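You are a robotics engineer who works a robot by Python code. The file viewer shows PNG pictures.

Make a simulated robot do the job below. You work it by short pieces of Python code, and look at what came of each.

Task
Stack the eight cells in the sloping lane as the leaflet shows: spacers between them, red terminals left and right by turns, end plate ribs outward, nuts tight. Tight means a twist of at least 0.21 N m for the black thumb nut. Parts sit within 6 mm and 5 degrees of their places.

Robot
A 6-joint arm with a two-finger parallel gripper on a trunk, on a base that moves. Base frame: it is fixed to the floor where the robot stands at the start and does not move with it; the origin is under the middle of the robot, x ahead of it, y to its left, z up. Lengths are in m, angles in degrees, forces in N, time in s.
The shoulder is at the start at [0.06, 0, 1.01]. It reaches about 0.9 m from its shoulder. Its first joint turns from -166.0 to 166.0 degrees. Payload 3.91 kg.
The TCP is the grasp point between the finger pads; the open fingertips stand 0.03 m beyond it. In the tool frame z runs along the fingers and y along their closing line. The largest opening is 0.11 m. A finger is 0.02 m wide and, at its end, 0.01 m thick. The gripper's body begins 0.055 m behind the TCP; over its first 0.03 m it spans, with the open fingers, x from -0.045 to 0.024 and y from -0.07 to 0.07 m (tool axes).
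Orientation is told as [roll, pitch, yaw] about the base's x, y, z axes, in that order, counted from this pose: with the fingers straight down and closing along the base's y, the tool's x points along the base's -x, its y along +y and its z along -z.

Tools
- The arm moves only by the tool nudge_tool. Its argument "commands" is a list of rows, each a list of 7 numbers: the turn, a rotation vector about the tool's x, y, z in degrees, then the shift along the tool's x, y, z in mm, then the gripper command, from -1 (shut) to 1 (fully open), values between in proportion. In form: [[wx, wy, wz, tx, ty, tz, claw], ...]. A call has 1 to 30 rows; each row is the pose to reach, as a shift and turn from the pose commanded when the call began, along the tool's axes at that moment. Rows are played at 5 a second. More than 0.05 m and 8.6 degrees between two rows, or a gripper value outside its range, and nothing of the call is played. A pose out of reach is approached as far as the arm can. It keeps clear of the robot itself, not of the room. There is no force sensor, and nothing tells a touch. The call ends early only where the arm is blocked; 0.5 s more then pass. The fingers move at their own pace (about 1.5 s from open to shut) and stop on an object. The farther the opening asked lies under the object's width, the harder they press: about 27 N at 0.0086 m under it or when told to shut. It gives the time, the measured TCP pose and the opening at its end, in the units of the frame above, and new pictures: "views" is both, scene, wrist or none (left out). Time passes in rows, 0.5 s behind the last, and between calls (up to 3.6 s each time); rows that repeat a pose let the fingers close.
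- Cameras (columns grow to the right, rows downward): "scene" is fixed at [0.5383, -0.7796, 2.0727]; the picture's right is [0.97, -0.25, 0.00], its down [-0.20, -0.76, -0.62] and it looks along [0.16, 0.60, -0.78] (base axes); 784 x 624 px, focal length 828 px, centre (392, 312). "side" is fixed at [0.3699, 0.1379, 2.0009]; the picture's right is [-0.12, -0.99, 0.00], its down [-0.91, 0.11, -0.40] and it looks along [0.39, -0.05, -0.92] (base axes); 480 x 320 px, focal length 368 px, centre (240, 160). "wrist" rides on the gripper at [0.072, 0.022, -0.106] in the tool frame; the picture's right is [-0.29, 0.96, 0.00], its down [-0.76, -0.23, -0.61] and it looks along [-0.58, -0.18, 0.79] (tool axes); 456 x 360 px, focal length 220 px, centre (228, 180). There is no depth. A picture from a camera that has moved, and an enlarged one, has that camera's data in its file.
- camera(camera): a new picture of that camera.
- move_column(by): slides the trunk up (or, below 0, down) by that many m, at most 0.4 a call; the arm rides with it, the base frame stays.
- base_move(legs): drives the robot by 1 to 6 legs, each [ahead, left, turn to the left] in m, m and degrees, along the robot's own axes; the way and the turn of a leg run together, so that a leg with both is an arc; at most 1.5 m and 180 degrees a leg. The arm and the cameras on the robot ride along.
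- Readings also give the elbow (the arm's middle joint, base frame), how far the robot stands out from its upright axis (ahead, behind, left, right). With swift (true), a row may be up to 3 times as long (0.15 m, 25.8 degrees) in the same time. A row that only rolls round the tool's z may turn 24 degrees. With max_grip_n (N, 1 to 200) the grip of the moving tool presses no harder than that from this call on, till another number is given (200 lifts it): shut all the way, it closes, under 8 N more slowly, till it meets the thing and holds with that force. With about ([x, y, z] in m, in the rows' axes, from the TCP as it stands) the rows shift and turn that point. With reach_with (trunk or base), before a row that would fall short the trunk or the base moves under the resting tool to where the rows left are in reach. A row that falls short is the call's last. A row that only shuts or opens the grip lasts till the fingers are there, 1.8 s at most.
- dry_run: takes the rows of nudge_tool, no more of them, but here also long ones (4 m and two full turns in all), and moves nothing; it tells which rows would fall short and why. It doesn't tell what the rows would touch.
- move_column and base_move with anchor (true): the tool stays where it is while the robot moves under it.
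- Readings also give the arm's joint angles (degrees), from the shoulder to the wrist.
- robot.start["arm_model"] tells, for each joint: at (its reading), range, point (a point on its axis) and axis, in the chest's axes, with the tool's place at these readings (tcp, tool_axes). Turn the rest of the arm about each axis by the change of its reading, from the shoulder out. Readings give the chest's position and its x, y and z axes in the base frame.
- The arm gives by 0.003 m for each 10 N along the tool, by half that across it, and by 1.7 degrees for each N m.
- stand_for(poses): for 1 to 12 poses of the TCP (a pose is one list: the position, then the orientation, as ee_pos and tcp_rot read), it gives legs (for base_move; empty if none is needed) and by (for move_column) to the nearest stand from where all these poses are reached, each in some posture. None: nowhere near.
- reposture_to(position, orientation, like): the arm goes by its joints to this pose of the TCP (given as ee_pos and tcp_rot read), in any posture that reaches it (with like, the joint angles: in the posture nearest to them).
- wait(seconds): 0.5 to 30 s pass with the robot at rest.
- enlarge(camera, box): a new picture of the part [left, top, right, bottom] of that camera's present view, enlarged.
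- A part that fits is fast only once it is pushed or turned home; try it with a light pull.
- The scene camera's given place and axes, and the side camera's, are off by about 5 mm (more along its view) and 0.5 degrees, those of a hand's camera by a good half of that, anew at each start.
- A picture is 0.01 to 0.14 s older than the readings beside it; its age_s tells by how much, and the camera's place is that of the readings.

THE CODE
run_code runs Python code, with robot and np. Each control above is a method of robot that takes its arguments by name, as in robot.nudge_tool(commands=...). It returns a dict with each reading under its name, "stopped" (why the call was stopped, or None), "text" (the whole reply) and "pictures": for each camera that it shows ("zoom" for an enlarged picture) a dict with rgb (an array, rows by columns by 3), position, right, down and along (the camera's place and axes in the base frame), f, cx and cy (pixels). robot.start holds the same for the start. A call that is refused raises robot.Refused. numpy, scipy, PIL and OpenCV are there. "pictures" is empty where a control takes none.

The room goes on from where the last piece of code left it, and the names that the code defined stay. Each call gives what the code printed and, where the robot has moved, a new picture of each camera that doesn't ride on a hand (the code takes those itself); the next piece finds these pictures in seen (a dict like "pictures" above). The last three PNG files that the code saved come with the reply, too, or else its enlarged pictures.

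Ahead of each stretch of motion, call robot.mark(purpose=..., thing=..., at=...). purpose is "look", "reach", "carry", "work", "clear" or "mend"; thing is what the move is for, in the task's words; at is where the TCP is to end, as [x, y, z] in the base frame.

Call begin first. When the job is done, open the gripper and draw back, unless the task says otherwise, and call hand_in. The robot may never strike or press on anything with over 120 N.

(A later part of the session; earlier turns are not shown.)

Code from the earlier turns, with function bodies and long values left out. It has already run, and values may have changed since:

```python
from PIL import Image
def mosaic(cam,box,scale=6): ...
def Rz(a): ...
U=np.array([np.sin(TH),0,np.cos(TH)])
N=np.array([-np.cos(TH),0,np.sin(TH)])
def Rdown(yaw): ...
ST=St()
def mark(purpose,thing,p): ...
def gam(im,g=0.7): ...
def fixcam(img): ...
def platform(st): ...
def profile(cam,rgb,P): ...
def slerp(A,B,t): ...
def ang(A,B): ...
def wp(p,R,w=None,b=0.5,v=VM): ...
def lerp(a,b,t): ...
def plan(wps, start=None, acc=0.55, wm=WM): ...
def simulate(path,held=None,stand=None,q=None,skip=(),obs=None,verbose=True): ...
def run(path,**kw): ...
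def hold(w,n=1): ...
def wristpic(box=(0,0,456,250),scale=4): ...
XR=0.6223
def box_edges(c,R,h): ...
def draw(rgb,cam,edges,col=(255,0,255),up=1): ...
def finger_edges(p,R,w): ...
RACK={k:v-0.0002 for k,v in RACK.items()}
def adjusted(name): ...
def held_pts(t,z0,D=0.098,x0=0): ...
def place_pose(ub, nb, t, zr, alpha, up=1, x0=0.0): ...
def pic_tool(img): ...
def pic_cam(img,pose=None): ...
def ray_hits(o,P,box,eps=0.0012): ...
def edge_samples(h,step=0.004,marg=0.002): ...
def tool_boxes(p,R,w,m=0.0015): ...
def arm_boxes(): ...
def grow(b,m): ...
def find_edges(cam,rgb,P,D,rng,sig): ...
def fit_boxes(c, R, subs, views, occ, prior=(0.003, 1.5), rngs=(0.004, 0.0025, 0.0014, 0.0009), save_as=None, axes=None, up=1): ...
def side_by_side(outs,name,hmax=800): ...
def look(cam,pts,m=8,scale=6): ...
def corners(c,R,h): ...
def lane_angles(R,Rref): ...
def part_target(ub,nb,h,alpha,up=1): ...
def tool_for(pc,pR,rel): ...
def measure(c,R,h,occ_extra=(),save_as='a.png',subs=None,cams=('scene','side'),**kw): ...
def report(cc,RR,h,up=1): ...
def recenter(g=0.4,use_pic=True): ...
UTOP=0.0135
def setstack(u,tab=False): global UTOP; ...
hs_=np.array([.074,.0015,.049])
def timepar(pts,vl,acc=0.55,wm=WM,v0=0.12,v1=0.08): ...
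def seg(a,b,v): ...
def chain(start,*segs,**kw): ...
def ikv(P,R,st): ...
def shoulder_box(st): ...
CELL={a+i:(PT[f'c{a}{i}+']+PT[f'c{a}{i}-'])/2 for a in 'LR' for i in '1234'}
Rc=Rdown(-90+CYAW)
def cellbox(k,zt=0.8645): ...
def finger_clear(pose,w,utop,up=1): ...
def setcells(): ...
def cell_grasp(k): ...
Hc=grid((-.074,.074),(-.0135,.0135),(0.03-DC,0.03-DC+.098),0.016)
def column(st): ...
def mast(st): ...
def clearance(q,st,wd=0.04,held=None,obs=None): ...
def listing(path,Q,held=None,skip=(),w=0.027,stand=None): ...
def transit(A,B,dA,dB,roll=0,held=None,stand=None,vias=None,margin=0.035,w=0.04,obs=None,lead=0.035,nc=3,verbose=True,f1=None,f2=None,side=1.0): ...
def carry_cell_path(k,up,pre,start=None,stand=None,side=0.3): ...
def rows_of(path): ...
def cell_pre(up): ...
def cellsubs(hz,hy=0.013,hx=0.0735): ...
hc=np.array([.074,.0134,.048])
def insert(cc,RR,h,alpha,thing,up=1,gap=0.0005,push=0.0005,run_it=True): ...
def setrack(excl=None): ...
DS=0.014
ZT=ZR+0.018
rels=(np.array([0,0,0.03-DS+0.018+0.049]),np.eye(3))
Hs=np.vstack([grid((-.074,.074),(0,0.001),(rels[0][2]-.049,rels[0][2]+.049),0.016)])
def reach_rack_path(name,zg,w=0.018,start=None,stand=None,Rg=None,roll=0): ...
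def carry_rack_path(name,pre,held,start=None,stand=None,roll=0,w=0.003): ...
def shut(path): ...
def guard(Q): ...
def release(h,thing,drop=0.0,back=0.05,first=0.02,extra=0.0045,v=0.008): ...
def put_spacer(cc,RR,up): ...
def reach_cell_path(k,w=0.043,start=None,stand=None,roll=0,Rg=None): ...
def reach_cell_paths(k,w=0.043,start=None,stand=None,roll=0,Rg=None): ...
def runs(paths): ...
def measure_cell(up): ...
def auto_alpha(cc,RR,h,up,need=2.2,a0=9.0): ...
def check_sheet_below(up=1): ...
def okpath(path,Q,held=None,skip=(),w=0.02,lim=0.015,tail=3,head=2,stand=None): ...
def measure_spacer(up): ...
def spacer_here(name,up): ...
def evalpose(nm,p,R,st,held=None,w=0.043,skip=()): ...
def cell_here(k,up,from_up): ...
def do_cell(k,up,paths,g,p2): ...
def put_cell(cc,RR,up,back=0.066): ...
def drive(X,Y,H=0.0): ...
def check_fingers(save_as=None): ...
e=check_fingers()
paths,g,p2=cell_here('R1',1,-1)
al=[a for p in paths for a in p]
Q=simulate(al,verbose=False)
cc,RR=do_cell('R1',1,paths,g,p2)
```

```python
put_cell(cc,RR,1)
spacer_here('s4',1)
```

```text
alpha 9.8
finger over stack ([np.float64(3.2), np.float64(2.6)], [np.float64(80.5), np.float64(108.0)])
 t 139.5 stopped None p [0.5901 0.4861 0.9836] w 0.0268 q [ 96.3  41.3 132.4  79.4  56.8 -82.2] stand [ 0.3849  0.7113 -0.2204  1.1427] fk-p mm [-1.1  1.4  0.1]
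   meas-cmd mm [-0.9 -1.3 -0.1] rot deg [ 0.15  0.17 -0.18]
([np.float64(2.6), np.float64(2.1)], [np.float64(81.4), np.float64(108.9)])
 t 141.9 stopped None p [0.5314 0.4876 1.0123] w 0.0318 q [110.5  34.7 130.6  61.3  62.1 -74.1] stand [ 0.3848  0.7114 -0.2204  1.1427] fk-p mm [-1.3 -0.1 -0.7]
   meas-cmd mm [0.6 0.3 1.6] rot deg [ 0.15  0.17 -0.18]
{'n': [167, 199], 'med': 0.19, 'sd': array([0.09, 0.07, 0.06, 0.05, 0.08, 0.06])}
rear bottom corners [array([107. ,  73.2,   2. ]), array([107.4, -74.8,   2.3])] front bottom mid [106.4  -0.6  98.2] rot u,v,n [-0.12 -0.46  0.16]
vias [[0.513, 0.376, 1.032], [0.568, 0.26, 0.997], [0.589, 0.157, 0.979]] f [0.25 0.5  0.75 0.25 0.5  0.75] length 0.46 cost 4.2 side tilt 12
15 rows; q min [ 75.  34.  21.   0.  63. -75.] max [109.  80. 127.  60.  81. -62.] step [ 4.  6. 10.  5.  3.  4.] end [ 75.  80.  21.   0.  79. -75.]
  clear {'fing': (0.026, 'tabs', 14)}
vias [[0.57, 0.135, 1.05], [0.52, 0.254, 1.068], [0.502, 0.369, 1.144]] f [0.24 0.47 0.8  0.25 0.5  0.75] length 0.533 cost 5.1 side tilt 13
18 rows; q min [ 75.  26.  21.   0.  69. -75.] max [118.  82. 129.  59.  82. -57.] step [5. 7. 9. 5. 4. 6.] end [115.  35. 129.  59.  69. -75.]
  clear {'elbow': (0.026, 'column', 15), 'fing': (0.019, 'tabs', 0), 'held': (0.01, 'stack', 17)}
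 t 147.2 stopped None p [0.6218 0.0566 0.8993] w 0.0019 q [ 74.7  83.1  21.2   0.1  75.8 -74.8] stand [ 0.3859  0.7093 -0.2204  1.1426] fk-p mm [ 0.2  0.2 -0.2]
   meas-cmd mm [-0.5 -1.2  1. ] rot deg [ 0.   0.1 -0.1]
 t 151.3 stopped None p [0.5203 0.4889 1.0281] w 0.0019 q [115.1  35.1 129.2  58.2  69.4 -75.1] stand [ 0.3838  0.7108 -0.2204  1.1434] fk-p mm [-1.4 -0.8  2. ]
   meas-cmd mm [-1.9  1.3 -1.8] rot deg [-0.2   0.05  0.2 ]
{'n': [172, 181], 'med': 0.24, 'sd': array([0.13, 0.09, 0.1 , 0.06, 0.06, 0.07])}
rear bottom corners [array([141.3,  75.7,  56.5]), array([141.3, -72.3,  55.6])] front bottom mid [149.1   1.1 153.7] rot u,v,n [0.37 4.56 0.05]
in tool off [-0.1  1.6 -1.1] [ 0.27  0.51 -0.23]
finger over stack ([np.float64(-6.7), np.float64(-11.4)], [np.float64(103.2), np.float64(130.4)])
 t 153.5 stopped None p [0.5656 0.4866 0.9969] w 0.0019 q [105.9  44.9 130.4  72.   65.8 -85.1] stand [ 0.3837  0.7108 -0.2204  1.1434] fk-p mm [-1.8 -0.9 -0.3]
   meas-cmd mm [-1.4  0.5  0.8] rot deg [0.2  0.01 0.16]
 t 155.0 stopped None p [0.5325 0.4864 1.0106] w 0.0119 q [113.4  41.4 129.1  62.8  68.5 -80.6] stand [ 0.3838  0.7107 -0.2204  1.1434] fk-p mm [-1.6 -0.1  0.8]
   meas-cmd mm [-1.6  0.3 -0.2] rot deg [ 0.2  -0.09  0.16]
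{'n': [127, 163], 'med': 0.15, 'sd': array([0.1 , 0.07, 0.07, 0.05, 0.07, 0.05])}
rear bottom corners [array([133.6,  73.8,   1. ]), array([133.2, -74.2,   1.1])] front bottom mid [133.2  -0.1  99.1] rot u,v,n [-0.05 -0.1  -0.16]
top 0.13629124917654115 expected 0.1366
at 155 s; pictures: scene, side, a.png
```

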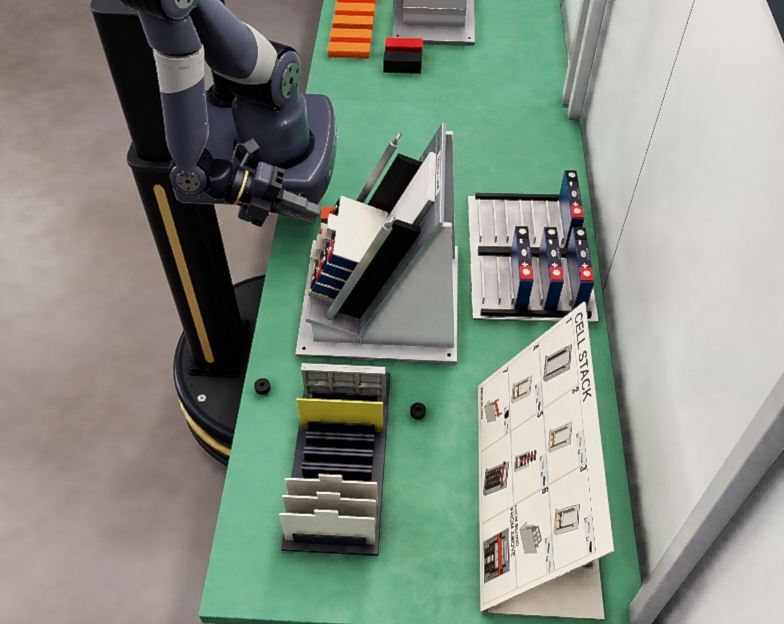

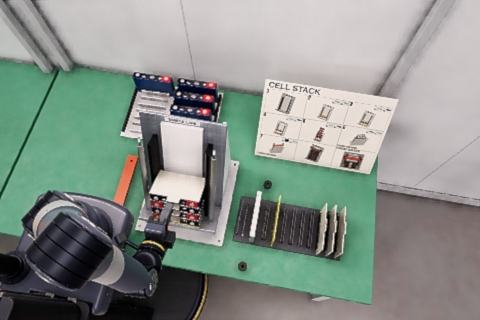

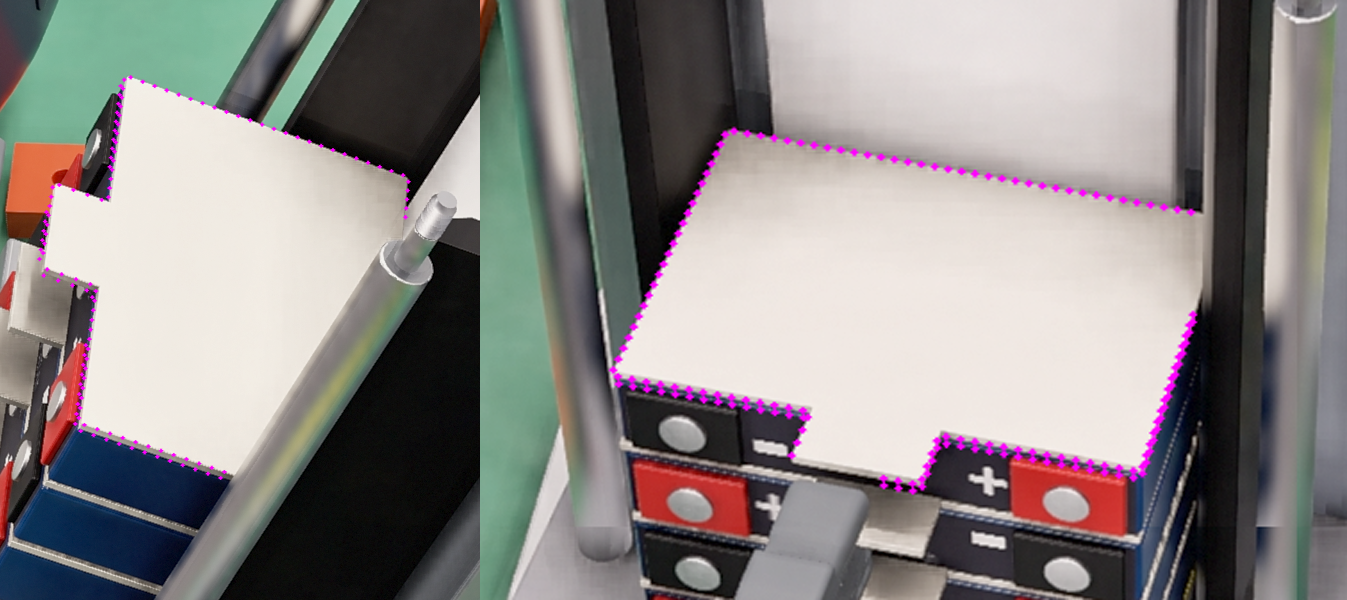

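```python
setstack(0.1364,tab=True)
paths,g,p2=cell_here('R4',-1,1)
al=[a for p in paths for a in p]; Q=simulate(al,verbose=False); listing(al[8:],Q[8:],w=0.043,skip=tuple(CELL))
print(); Q2=simulate(p2,Hc,q=Q[-1],verbose=False); listing(p2,Q2,Hc,skip=('R4','tray'))
```

```text
vias [[0.594, 0.478, 1.152], [0.809, 0.493, 1.241], [0.939, 0.513, 1.085]] f [0.31 0.49 0.78 0.25 0.5  0.75] length 0.737 cost 7.3 side tilt 0
17 rows; q min [ 15.  -2.  36.   0.  50. -77.] max [112.  72. 131.  63.  72.  74.] step [12. 13. 12.  7.  6. 18.] end [15. 72. 36.  0. 72. 74.]
  clear {'fore': (0.029, 'wall', 16), 'wrist': (0.026, 'wall', 16), 'body': (0.014, 'wall', 16), 'fing': (0.025, 'stacktabs', 0)}
7 rows; q min [15. 72. 34.  0. 66. 74.] max [15. 79. 36.  0. 72. 74.] step [0. 2. 1. 0. 2. 0.] end [15. 79. 34.  0. 66. 74.]
  clear {'upper': (0.043, 'studL', 4), 'fore': (0.029, 'wall', 0), 'wrist': (0.026, 'wall', 0), 'body': (0.014, 'wall', 0), 'fing': (0.034, 'wall', 0)}
vias [[1.045, 0.45, 1.216], [0.79, 0.418, 1.313], [0.563, 0.493, 1.176]] f [0.32 0.31 0.31 0.14 0.52 0.71] length 0.889 cost 18.3 side tilt 19
30 rows; q min [15. -6. 35.  0. 63. 74.] max [107.  78. 133.  65.  77. 141.] step [7. 7. 8. 5. 3. 6.] end [103.  26. 133.  65.  63. 111.]
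  clear {'elbow': (0.033, 'mast', 20), 'fore': (0.029, 'wall', 0), 'wrist': (0.026, 'wall', 0), 'body': (0.014, 'wall', 0), 'fing': (0.033, 'R3', 0), 'held': (0.01, 'gR', 29)}
[0.823 0.497 1.191] [37. 12. 97. 23. 50. 41.] ('fing', (0.041, 'back'))
[0.862 0.502 1.167] [32. 19. 92. 17. 50. 48.] ('fing', (0.055, 'back'))
[0.897 0.508 1.137] [28. 26. 86. 12. 50. 55.] ('body', (0.064, 'back'))
[0.929 0.513 1.105] [25. 33. 80.  9. 52. 60.] ('body', (0.078, 'back'))
[0.962 0.52  1.073] [22. 41. 73.  6. 55. 64.] ('body', (0.101, 'gusL'))
[0.996 0.526 1.042] [19. 49. 64.  3. 59. 68.] ('body', (0.096, 'wall'))
[1.028 0.533 1.01 ] [17. 58. 53.  2. 65. 71.] ('body', (0.06, 'wall'))
[1.058 0.54  0.976] [15. 67. 41.  0. 71. 73.] ('body', (0.027, 'wall'))
[1.069 0.542 0.943] [15. 72. 36.  0. 72. 74.] ('body', (0.014, 'wall'))
[1.069 0.542 0.92 ] [15. 75. 36.  0. 70. 74.] ('body', (0.014, 'wall'))
[1.069 0.542 0.899] [15. 77. 35.  0. 68. 74.] ('body', (0.014, 'wall'))
[1.069 0.542 0.884] [15. 78. 35.  0. 67. 74.] ('body', (0.014, 'wall'))
[1.069 0.542 0.871] [15. 79. 34.  0. 66. 74.] ('body', (0.014, 'wall'))
[1.069 0.542 0.871] [15. 79. 34.  0. 66. 74.] ('body', (0.014, 'wall'))
[1.069 0.542 0.871] [15. 79. 34.  0. 66. 74.] ('body', (0.014, 'wall'))

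[1.069 0.542 0.886] [15. 78. 35.  0. 67. 74.] ('body', (0.014, 'wall'))
[1.069 0.542 0.913] [15. 75. 36.  0. 69. 74.] ('body', (0.014, 'wall'))
[1.068 0.538 0.945] [15. 72. 37.  0. 71. 74.] ('body', (0.017, 'wall'))
[1.063 0.526 0.989] [17. 66. 40.  1. 71. 76.] ('body', (0.023, 'wall'))
[1.055 0.513 1.033] [18. 61. 43.  2. 71. 79.] ('body', (0.031, 'wall'))
[1.045 0.499 1.076] [20. 56. 45.  3. 72. 82.] ('body', (0.041, 'wall'))
[1.031 0.484 1.118] [22. 51. 46.  4. 72. 86.] ('body', (0.051, 'wall'))
[1.013 0.471 1.158] [24. 46. 48.  5. 73. 91.] ('held', (0.059, 'wall'))
[0.991 0.459 1.192] [27. 42. 51.  7. 74. 97.] ('held', (0.071, 'wall'))
[0.965 0.45  1.219] [ 29.  37.  53.   8.  75. 103.] ('held', (0.088, 'wall'))
[0.938 0.443 1.24 ] [ 31.  33.  56.   9.  76. 108.] ('held', (0.099, 'gusR'))
[0.909 0.438 1.255] [ 34.  29.  60.  10.  77. 114.] ('held', (0.078, 'gusR'))
[0.878 0.435 1.266] [ 36.  25.  64.  10.  77. 120.] ('held', (0.06, 'back'))
[0.845 0.434 1.273] [ 39.  21.  69.  11.  77. 125.] ('held', (0.039, 'back'))
[0.81  0.435 1.275] [ 42.  16.  74.  12.  77. 130.] ('held', (0.034, 'back'))
[0.772 0.439 1.271] [ 45.  12.  80.  13.  76. 134.] ('held', (0.042, 'back'))
[0.732 0.445 1.261] [ 49.   7.  87.  14.  75. 138.] ('held', (0.044, 'back'))
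[0.691 0.454 1.245] [ 54.   2.  94.  15.  73. 140.] ('held', (0.042, 'back'))
[0.655 0.463 1.224] [ 60.  -2. 102.  18.  70. 141.] ('held', (0.037, 'back'))
[0.625 0.471 1.203] [ 66.  -5. 109.  22.  68. 140.] ('held', (0.038, 'studR'))
[0.601 0.478 1.184] [ 73.  -6. 114.  27.  66. 138.] ('elbow', (0.033, 'mast'))
[0.584 0.482 1.166] [ 80.  -6. 119.  32.  65. 135.] ('elbow', (0.033, 'mast'))
[0.571 0.485 1.15 ] [ 86.  -4. 122.  37.  65. 132.] ('held', (0.037, 'rodR'))
[0.561 0.487 1.135] [ 92.  -2. 125.  42.  65. 128.] ('held', (0.04, 'rodR'))
[0.553 0.488 1.12 ] [ 97.   2. 127.  47.  66. 125.] ('held', (0.035, 'stack'))
[0.546 0.489 1.104] [102.   7. 129.  51.  67. 122.] ('held', (0.031, 'stack'))
[0.542 0.489 1.087] [105.  14. 130.  55.  68. 119.] ('held', (0.028, 'stack'))
[0.543 0.489 1.068] [107.  21. 131.  58.  67. 116.] ('held', (0.023, 'stack'))
[0.552 0.489 1.052] [105.  24. 132.  62.  65. 113.] ('held', (0.015, 'stack'))
[0.561 0.489 1.044] [103.  26. 133.  65.  63. 111.] ('held', (0.01, 'gR'))
at 155 s; pictures: none, as the robot has not moved
```

```python
def reach_cell_paths(k,w=0.043,start=None,stand=None,roll=0,Rg=None):
    Rg=Rc if Rg is None else Rg; far=k[1]=='4'
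    g=cell_grasp(k); A=start or (ST.cp,ST.cR,ST.cw); RB=Rg@Rz(np.radians(-np.sign(roll)*3.0)); B=(g+[-0.005*far,0,0.075 if not roll else 0.065],RB,w)
    vias=[[A[0][0]+0.06,0.50,max(1.1,A[0][2]+0.08)],[0.76,0.60,1.26],[g[0]-0.03,g[1]+0.02,1.14]] if k[0]=='L' else [[A[0][0]+0.06,0.5,max(1.13,A[0][2]+0.08)],[0.74,0.54,1.26],[g[0]-0.01,g[1],1.17]]
    T=transit(A,B,(U*0.9+N*0.3),(0,0,-1),vias=vias,w=w,stand=stand,roll=roll); M=(g+[0,0,0.035],Rg,w); G=(g,Rg,w)
    if far: T=[(a,min(v,0.022+0.25*np.linalg.norm(a[0]-B[0]))) for a,v in T]
    if not roll: return [shut(chain(A,T,seg(B,M,0.022),seg(M,G,0.016)))],g
    return [chain(A,T),shut(chain(B,seg(B,M,0.024),seg(M,G,0.016)))],g
paths,g=reach_cell_paths('R4'); Q=simulate(paths[0][:-6]); guard(Q)
cc,RR=do_cell('R4',-1,paths,g,p2)
```

```text
vias [[0.592, 0.484, 1.148], [0.79, 0.5, 1.238], [0.954, 0.521, 1.107]] f [0.25 0.5  0.75 0.25 0.5  0.75] length 0.736 cost 7.3 side tilt 0
18 rows; q min [ 15.  -3.  38.   0.  50. -77.] max [112.  72. 131.  63.  71.  74.] step [12. 13. 10.  8.  5. 18.] end [15. 72. 38.  0. 71. 74.]
  clear {'fore': (0.033, 'wall', 17), 'wrist': (0.03, 'wall', 17), 'body': (0.019, 'wall', 17), 'fing': (0.025, 'stacktabs', 0)}
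 t 160.6 stopped None p [1.0709 0.5412 0.8711] w 0.0269 q [15.1 79.2 34.9  0.  66.1 73.7] stand [ 0.3875  0.7116 -0.2204  1.1427] fk-p mm [-0.6 -0.4 -0.3]
   meas-cmd mm [ 1.8 -0.9  0.1] rot deg [-0.11  0.3  -0.41]
 t 167.3 stopped None p [0.5614 0.4888 1.044 ] w 0.0269 q [103.3  25.7 132.5  64.3  62.8 111.4] stand [ 0.3853  0.7107 -0.2204  1.1423] fk-p mm [-0.6 -0.7 -0.2]
   meas-cmd mm [ 0.3  0.  -0.2] rot deg [-0.14  0.42 -0.12]
{'n': [192, 196], 'med': 0.21, 'sd': array([0.09, 0.08, 0.06, 0.04, 0.06, 0.06])}
rear bottom corners [array([147.4,  71.8,  58.4]), array([154.2, -76. ,  57.2])] front bottom mid [167.5  -2.2 152.3] rot u,v,n [ 0.26 10.02  2.63]
in tool [0.0026 0.0003 0.0538] [ 0.22 -0.4   0.06]
at 167 s; pictures: scene, side, a.png
```

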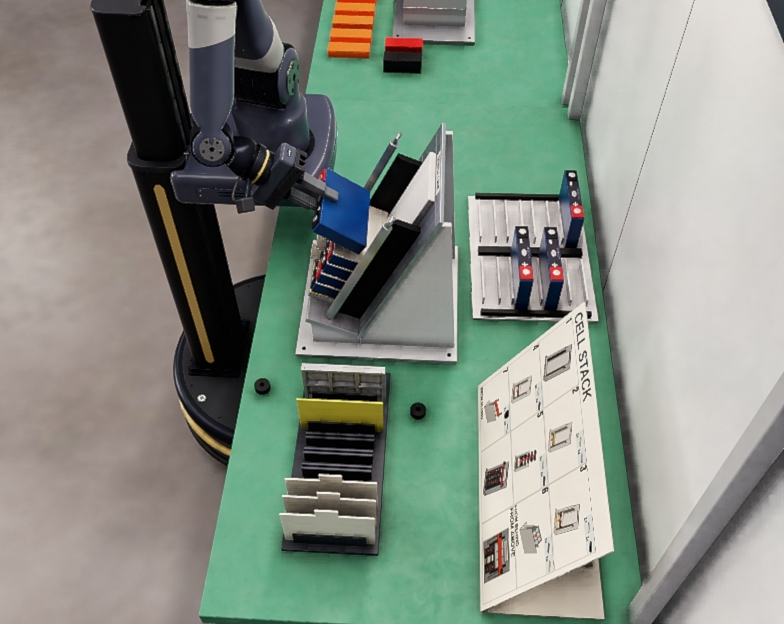

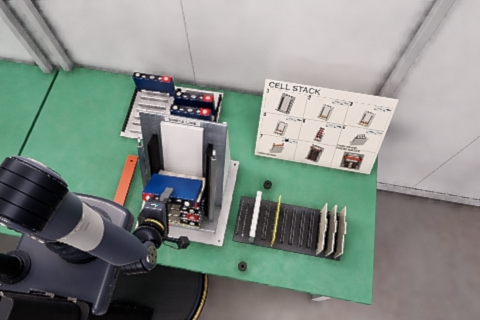

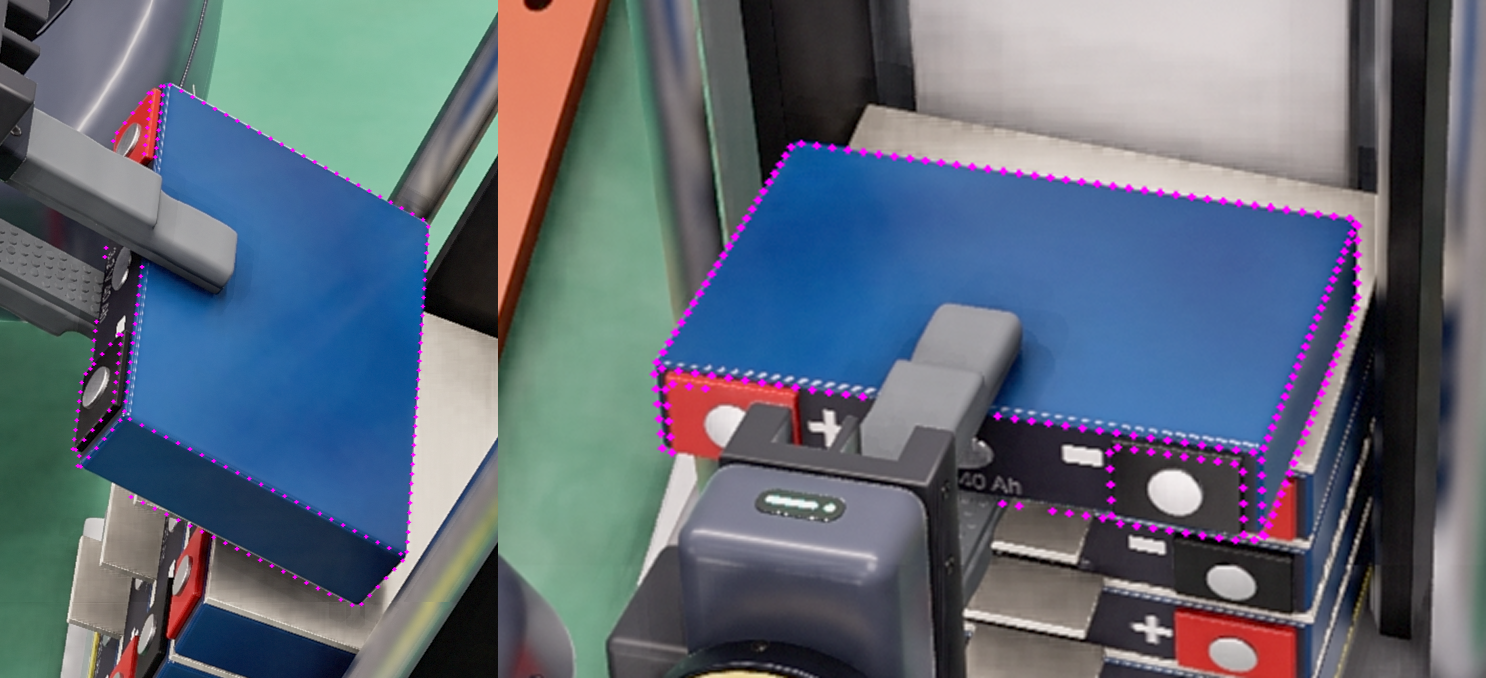

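```python
put_cell(cc,RR,-1)
st3=(0.375,0.68,ST.stand[2],ST.stand[3])
Pm=fixcam(mosaic('side',[60,185,160,260],6)); im=gam(Pm['rgb']).copy()
draw(im,Pm,box_edges(*platform(ST.stand)),(255,0,255)); Image.fromarray(im).save('b.png')
# test the next fetch from the shifted stand before driving
sh=np.array([st3[0]-ST.stand[0],st3[1]-ST.stand[1],0]); A_=(ST.cp+sh,ST.cR,ST.cw); setrack()
path,g=reach_rack_path('s5',ZT+0.03-DS,Rg=Rdown(180),start=A_,stand=st3); Q=simulate(path[:-3],stand=st3)
pre=tool_for(*part_target(UTOP+0.009,0.054,hs_,4,-1),rels)
setrack('s5'); p2=carry_rack_path('s5',pre,Hs,start=(g,Rdown(180),0.),stand=st3); Q2=simulate(p2,Hs,q=Q[-1],skip=('rackbase',),stand=st3); setrack()
```

```text
alpha 10.4
finger over stack ([np.float64(3.0), np.float64(2.6)], [np.float64(81.5), np.float64(109.0)])
 t 168.6 stopped None p [0.6039 0.4893 1.0101] w 0.0269 q [ 93.   33.9 133.8  78.9  57.  104.5] stand [ 0.3853  0.7104 -0.2258  1.1424] fk-p mm [-2.1 -0.1  0.3]
   meas-cmd mm [ 1.3 -0.4 -1.1] rot deg [-0.2  -0.03 -0.09]
([np.float64(2.5), np.float64(2.2)], [np.float64(79.8), np.float64(107.3)])
 t 170.6 stopped None p [0.542  0.4892 1.0369] w 0.0321 q [107.8  27.7 131.7  61.   63.8 111.8] stand [ 0.3849  0.7108 -0.2204  1.1424] fk-p mm [-0.1 -0.7  0.6]
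   meas-cmd mm [-0.4 -0.5 -1.3] rot deg [-0.2  -0.03 -0.09]
{'n': [167, 196], 'med': 0.16, 'sd': array([0.08, 0.07, 0.06, 0.04, 0.06, 0.06])}
rear bottom corners [array([136.4,  74.5,   1.9]), array([135.9, -73.5,   1.8])] front bottom mid [135.5   0.5  97.8] rot u,v,n [ 0.04 -0.4  -0.2 ]
vias [[0.55, 0.348, 1.02], [0.573, 0.231, 1.007], [0.598, 0.128, 0.978]] f [0.25 0.5  0.75 0.25 0.5  0.75] length 0.457 cost 4.1 side tilt 12
15 rows; q min [ 74.  28.  20.   0.  63. 106.] max [106.  80. 129.  60.  81. 121.] step [ 5.  6. 11.  5.  3.  4.] end [ 74.  80.  20.   0.  79. 106.]
  clear {'fing': (0.026, 'tabs', 14)}
vias [[0.571, 0.125, 1.04], [0.532, 0.244, 1.073], [0.51, 0.367, 1.177]] f [0.25 0.49 0.79 0.25 0.5  0.75] length 0.56 cost 5.5 side tilt 13
18 rows; q min [ 74.  18.  20.   0.  70. 106.] max [117.  82. 136.  60.  82. 126.] step [ 6.  8. 11.  5.  4.  6.] end [113.  26. 136.  60.  70. 108.]
  clear {'elbow': (0.036, 'column', 16), 'fing': (0.019, 'tabs', 0), 'held': (0.009, 'stack', 17)}
at 171 s; pictures: scene, side, a.png, b.png
```

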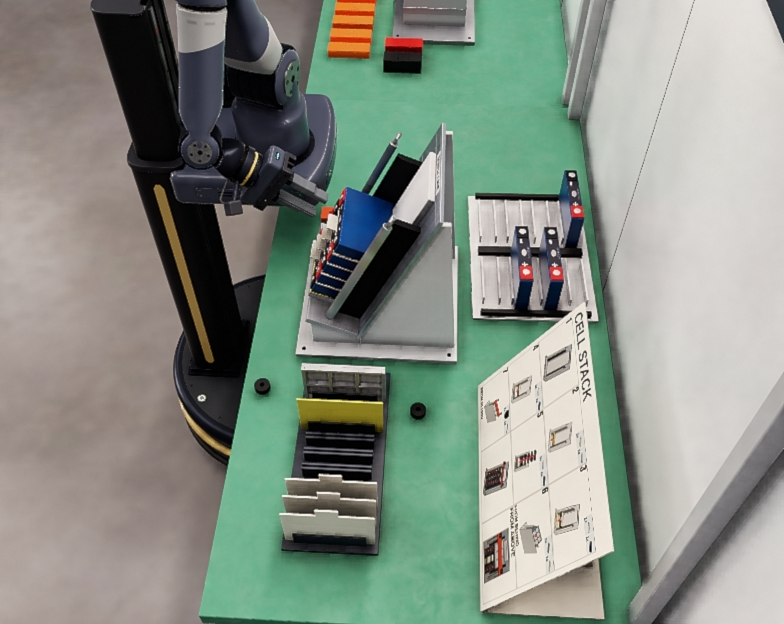

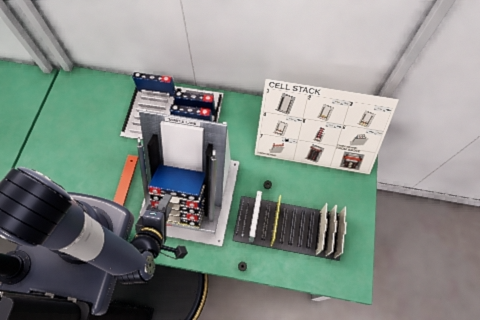

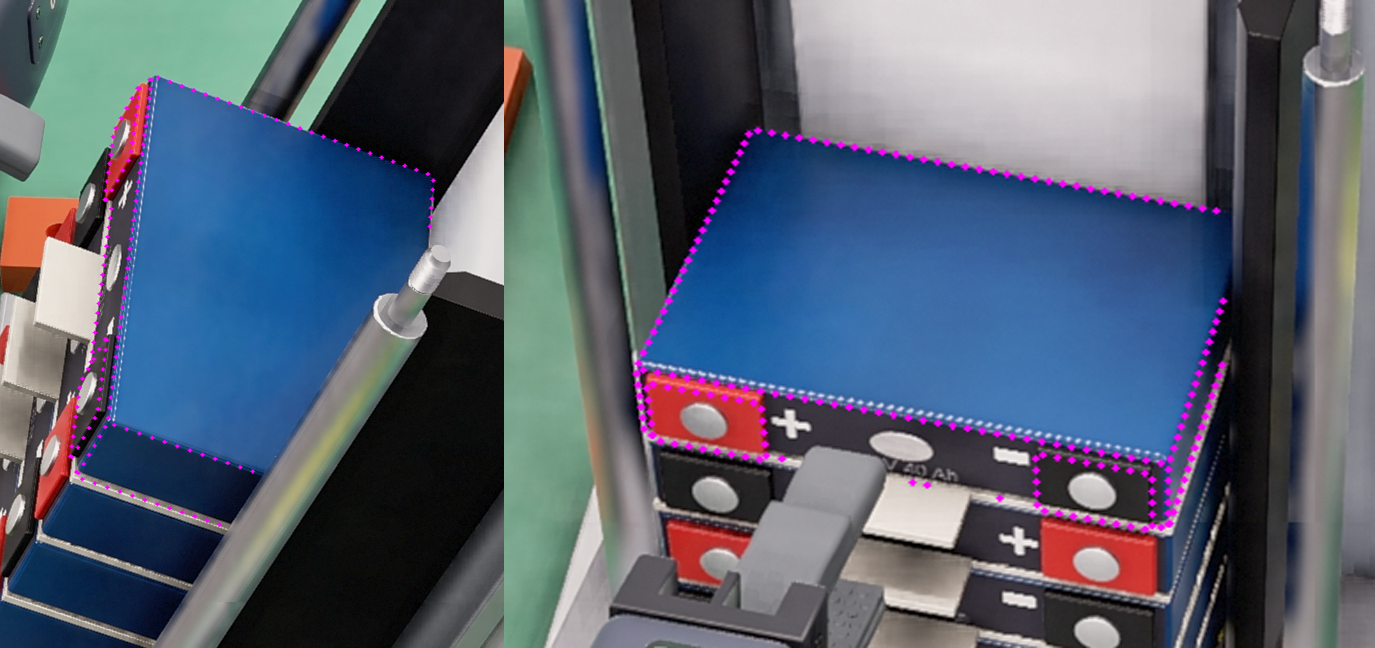

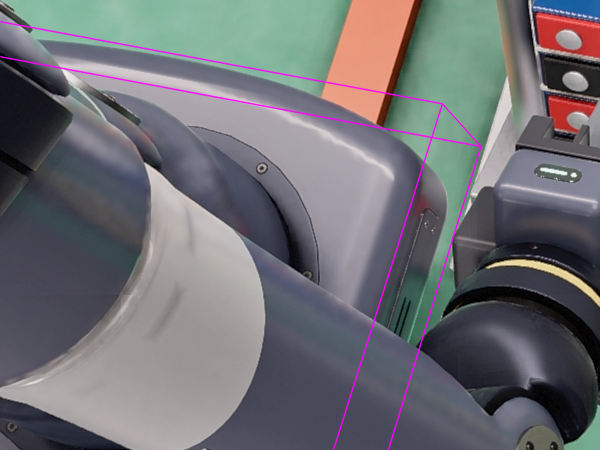

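```python
def runs(paths,dry=True):
    for p in paths:
        rw=rows_of(p); assert len(p)<=30 and np.linalg.norm(np.array(rw)[:,:3],axis=1).max()<179.6,(len(p))
        if dry:
            t=robot.dry_run(commands=rw)['text']; assert 'every row is in reach' in t,t
        run(p)
mark('reach','spacer',[XR,RACK['s5'],ZT+0.03-DS])
drive(0.375,0.68,ST.stand[2])
spacer_here('s5',-1)
```

```text
leg [-0.0098 -0.0308  0.    ]
base t 171.8 stopped None p [0.5327 0.4583 1.0377] w 0.0321 q [107.8  27.7 131.7  61.   63.7 111.8] stand [ 0.3758  0.681  -0.2204  1.1433] fk-p mm [-0.1  0.3  0.4]
   meas-cmd mm [-0.1 -0.3 -0.5] rot deg [-0.02 -0.02 -0.01]
vias [[0.55, 0.348, 1.02], [0.573, 0.231, 1.007], [0.598, 0.128, 0.978]] f [0.25 0.5  0.75 0.25 0.5  0.75] length 0.457 cost 4.1 side tilt 12
15 rows; q min [ 74.  29.  20.   0.  63. 106.] max [106.  80. 128.  60.  81. 121.] step [ 5.  6. 11.  5.  3.  4.] end [ 74.  80.  20.   0.  80. 106.]
  clear {'fing': (0.026, 'tabs', 14)}
vias [[0.571, 0.125, 1.041], [0.532, 0.244, 1.073], [0.51, 0.367, 1.176]] f [0.25 0.49 0.79 0.25 0.5  0.75] length 0.56 cost 5.5 side tilt 13
18 rows; q min [ 74.  18.  20.   0.  70. 106.] max [117.  83. 136.  60.  82. 126.] step [ 6.  8. 11.  5.  4.  6.] end [113.  26. 136.  60.  70. 108.]
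  clear {'elbow': (0.035, 'column', 16), 'fing': (0.019, 'tabs', 0), 'held': (0.009, 'stack', 17)}
 t 177.0 stopped None p [0.6214 0.0257 0.897 ] w 0.0022 q [ 73.9  84.2  19.1   0.   76.9 105.8] stand [ 0.3762  0.6792 -0.2204  1.143 ] fk-p mm [0.5 0.7 1.1]
   meas-cmd mm [-0.9 -2.1 -1.3] rot deg [0.2 0.1 0.1]
 t 181.2 stopped None p [0.5325 0.4882 1.058 ] w 0.0022 q [113.3  25.9 135.7  59.1  70.2 108.1] stand [ 0.3763  0.6803 -0.2204  1.1425] fk-p mm [ 0.7 -0.3 -0.4]
   meas-cmd mm [-1.9  0.6  0.9] rot deg [0.2  0.05 0.  ]
{'n': [172, 180], 'med': 0.22, 'sd': array([0.13, 0.08, 0.1 , 0.07, 0.06, 0.07])}
rear bottom corners [array([172.7,  76.1,  58.7]), array([171.9, -71.9,  58.2])] front bottom mid [180.2   1.8 156.1] rot u,v,n [ 0.19  4.65 -0.27]
in tool off [-1.2 -0.3 -2.3] [ 0.1   0.6  -0.09]
finger over stack ([np.float64(-8.0), np.float64(-12.7)], [np.float64(100.7), np.float64(127.8)])
 t 182.8 stopped None p [0.5787 0.4862 1.0213] w 0.0022 q [101.8  38.2 137.2  75.9  65.4  94.7] stand [ 0.3762  0.6801 -0.2258  1.1425] fk-p mm [ 1.  -0.7 -0.2]
   meas-cmd mm [-2.2  0.9  0.2] rot deg [0.02 0.2  0.07]
 t 184.8 stopped None p [0.5485 0.4859 1.0348] w 0.0117 q [110.3  34.2 135.9  65.5  68.2  99.8] stand [ 0.3762  0.6801 -0.2204  1.1425] fk-p mm [-0.3 -1.   0.9]
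   meas-cmd mm [ 0.5  0.6 -1. ] rot deg [0.22 0.1  0.17]
{'n': [131, 161], 'med': 0.15, 'sd': array([0.1 , 0.07, 0.07, 0.05, 0.07, 0.05])}
rear bottom corners [array([163.2,  74.2,   1. ]), array([162.9, -73.8,   1.2])] front bottom mid [163.    0.3  99.1] rot u,v,n [-0.08 -0.   -0.13]
top 0.16603910038275427 expected 0.1664
at 185 s; pictures: scene, side, a.png
```

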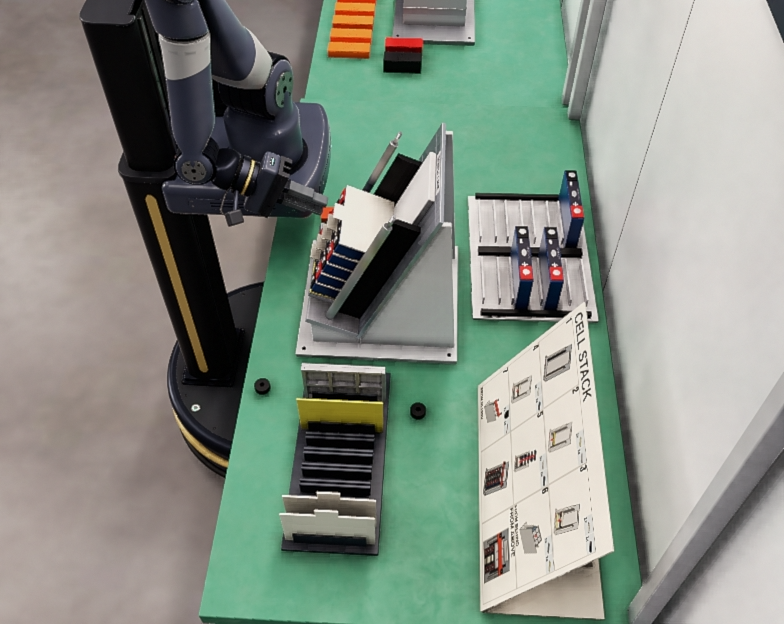

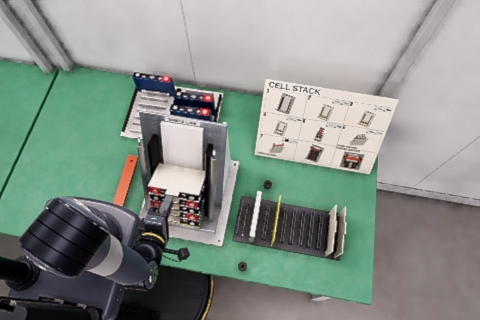

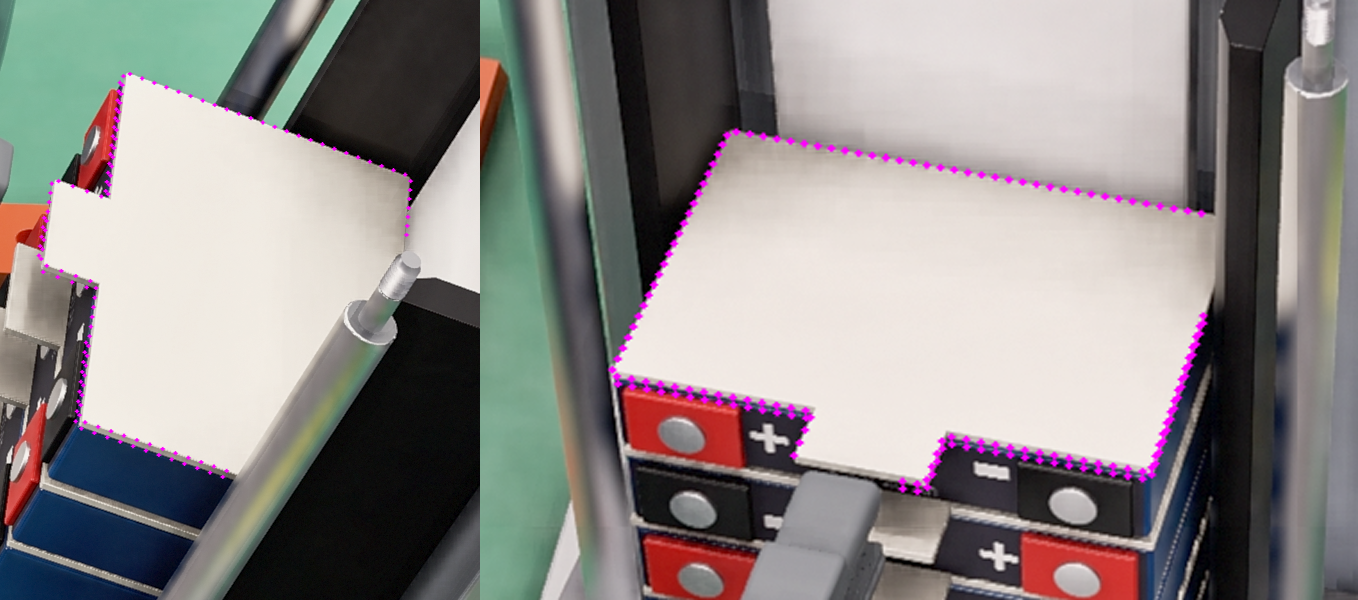

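```python
setstack(0.1661,tab=True)
paths,g,p2=cell_here('L4',1,-1)
Q=simulate(paths[0],verbose=False); listing(paths[0],Q,w=0.043)
print(robot.dry_run(commands=rows_of(paths[0]))['text'])
```

```text
vias [[0.614, 0.443, 1.191], [0.829, 0.521, 1.2], [0.919, 0.616, 1.052]] f [0.28 0.45 0.77 0.29 0.54 0.77] length 0.749 cost 12.6 side tilt 39
26 rows; q min [-3. -5. 45. -0. 37. 95.] max [109.  69. 136.  65.  70. 129.] step [8. 9. 8. 6. 5. 5.] end [-3. 69. 45.  0. 67. 95.]
  clear {'elbow': (0.042, 'mast', 7), 'fore': (0.038, 'wall', 25), 'wrist': (0.035, 'wall', 25), 'body': (0.023, 'wall', 25), 'fing': (0.022, 'stacktabs', 0)}
7 rows; q min [-3. 69. 41.  0. 62. 92.] max [-3. 76. 45.  0. 67. 95.] step [0. 2. 1. 0. 1. 2.] end [-3. 76. 41.  0. 62. 92.]
  clear {'fore': (0.033, 'wall', 2), 'wrist': (0.03, 'wall', 2), 'body': (0.018, 'wall', 2), 'fing': (0.038, 'wall', 2)}
vias [[0.979, 0.752, 1.074], [0.858, 0.49, 1.193], [0.583, 0.414, 1.282]] f [0.36 0.85 0.92 0.25 0.5  0.75] length 0.844 cost 9.8 side tilt 0
23 rows; q min [ -4.  -6.  42.  -1.  27. -61.] max [104.  75. 137.  65.  76.  93.] step [11.  9. 12. 11.  9. 15.] end [ 99.  16. 137.  65.  64. -61.]
  clear {'elbow': (0.033, 'mast', 16), 'fore': (0.033, 'wall', 0), 'wrist': (0.03, 'wall', 0), 'body': (0.018, 'wall', 0), 'fing': (0.033, 'stacktabs', 22), 'held': (0.01, 'gR', 22)}
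[0.552 0.484 1.053] [109.  29. 136.  65.  70. 103.] ('fing', (0.022, 'stacktabs'))
[0.563 0.479 1.08 ] [105.  19. 136.  64.  70. 107.] ('fing', (0.029, 'stacktabs'))
[0.575 0.475 1.102] [100.  12. 134.  64.  69. 109.] ('fing', (0.045, 'stacktabs'))
[0.588 0.471 1.12 ] [ 95.   7. 133.  63.  68. 111.] ('fing', (0.063, 'stacktabs'))
[0.602 0.468 1.136] [ 89.   2. 130.  62.  66. 112.] ('elbow', (0.076, 'mast'))
[0.618 0.467 1.151] [ 84.  -1. 128.  60.  63. 113.] ('elbow', (0.059, 'mast'))
[0.637 0.467 1.163] [ 77.  -3. 126.  57.  60. 114.] ('elbow', (0.048, 'mast'))
[0.658 0.469 1.174] [ 70.  -4. 123.  54.  57. 115.] ('elbow', (0.042, 'mast'))
[0.683 0.474 1.182] [ 63.  -5. 121.  51.  53. 117.] ('elbow', (0.044, 'mast'))
[0.71  0.482 1.187] [ 55.  -4. 118.  46.  49. 119.] ('elbow', (0.051, 'mast'))
[0.74  0.492 1.189] [ 47.  -2. 115.  41.  45. 121.] ('fing', (0.048, 'back'))
[0.77  0.505 1.185] [ 40.   1. 112.  35.  42. 124.] ('fing', (0.034, 'back'))
[0.799 0.519 1.177] [ 33.   4. 109.  29.  40. 126.] ('fing', (0.036, 'back'))
[0.826 0.534 1.164] [ 27.   8. 107.  23.  38. 128.] ('fing', (0.043, 'back'))
[0.849 0.55  1.147] [ 22.  13. 104.  17.  37. 129.] ('fing', (0.044, 'gusL'))
[0.87  0.566 1.127] [ 18.  18. 101.  12.  38. 129.] ('fing', (0.042, 'gusL'))
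[0.89  0.583 1.106] [ 14.  23.  97.   8.  38. 128.] ('body', (0.042, 'back'))
[0.91  0.6   1.085] [ 11.  28.  93.   5.  40. 126.] ('body', (0.041, 'gusL'))
[0.931 0.617 1.064] [  8.  33.  89.   3.  43. 123.] ('body', (0.056, 'gusL'))
[0.953 0.635 1.045] [  5.  39.  83.   1.  46. 119.] ('body', (0.075, 'gusL'))
[0.976 0.652 1.026] [  3.  44.  76.   0.  50. 114.] ('body', (0.095, 'wall'))
[1.    0.67  1.008] [  1.  50.  69.   0.  54. 109.] ('body', (0.075, 'wall'))
[1.022 0.686 0.989] [ -1.  56.  61.  -0.  59. 104.] ('body', (0.057, 'wall'))
[1.042 0.699 0.971] [-2. 61. 53. -0. 63. 99.] ('body', (0.042, 'wall'))
[1.057 0.71  0.951] [-3. 67. 46. -0. 67. 96.] ('body', (0.027, 'wall'))
[1.06  0.712 0.936] [-3. 69. 45.  0. 67. 95.] ('body', (0.023, 'wall'))
every row is in reach
at 185 s; pictures: scene, side
```

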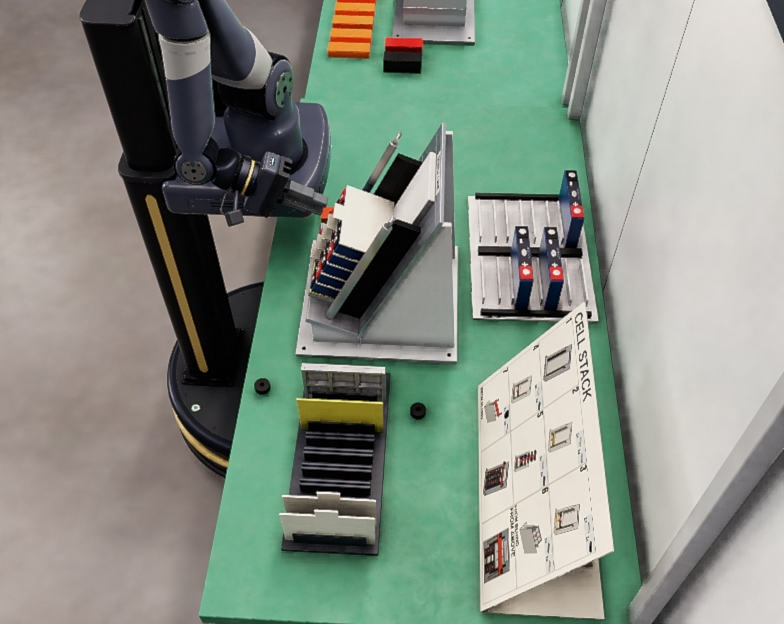

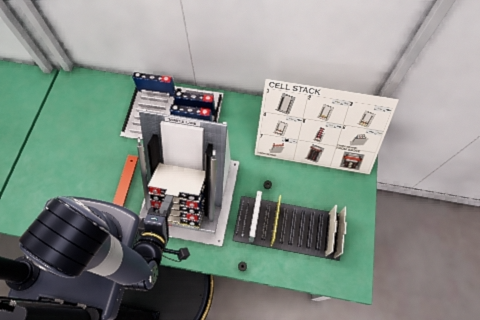

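```python
cc,RR=do_cell('L4',1,paths,g,p2)
rel=(ST.cR.T@(cc-ST.cp),ST.cR.T@RR); fin=tool_for(*part_target(UTOP,0.005,hc,11,1),rel)
print(robot.dry_run(commands=rows_of(plan([wp(*fin,v=0.012)])))['text'])
```

```text
t 190.9 stopped None p [1.0591 0.7115 0.9347] w 0.0434 q [-3.1 68.5 45.2 -0.3 66.2 94.9] stand [ 0.3766  0.681  -0.2204  1.1429] fk-p mm [ 0.4 -0.3  2. ]
   meas-cmd mm [-1.3 -0.9 -1.3] rot deg [-0.3   0.01 -0.11]
 t 192.8 stopped None p [1.0645 0.7113 0.8702] w 0.0269 q [-3.  76.1 41.9  0.  62.1 91.4] stand [ 0.3766  0.6812 -0.2149  1.1429] fk-p mm [-0.3  0.1  0. ]
   meas-cmd mm [-0.9 -1.1 -0.8] rot deg [-0.    0.1   0.09]
 t 198.0 stopped None p [0.5725 0.4861 1.0715] w 0.0269 q [ 99.2  15.9 137.1  65.1  63.2 -60. ] stand [ 0.3769  0.6805 -0.2204  1.1421] fk-p mm [ 0.3 -0.7 -1.4]
   meas-cmd mm [-0.7 -0.3  0.2] rot deg [-0.2   0.75 -0.3 ]
{'n': [198, 207], 'med': 0.17, 'sd': array([0.09, 0.07, 0.05, 0.04, 0.05, 0.07])}
rear bottom corners [array([178.9,  71.6,  61.1]), array([179. , -76.4,  61.2])] front bottom mid [198.6  -2.3 155.2] rot u,v,n [-0.04 11.79  0.  ]
in tool [-0.0005 -0.0003  0.0522] [ 0.32  1.03 -0.06]
every row is in reach
at 198 s; pictures: scene, side, a.png
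```

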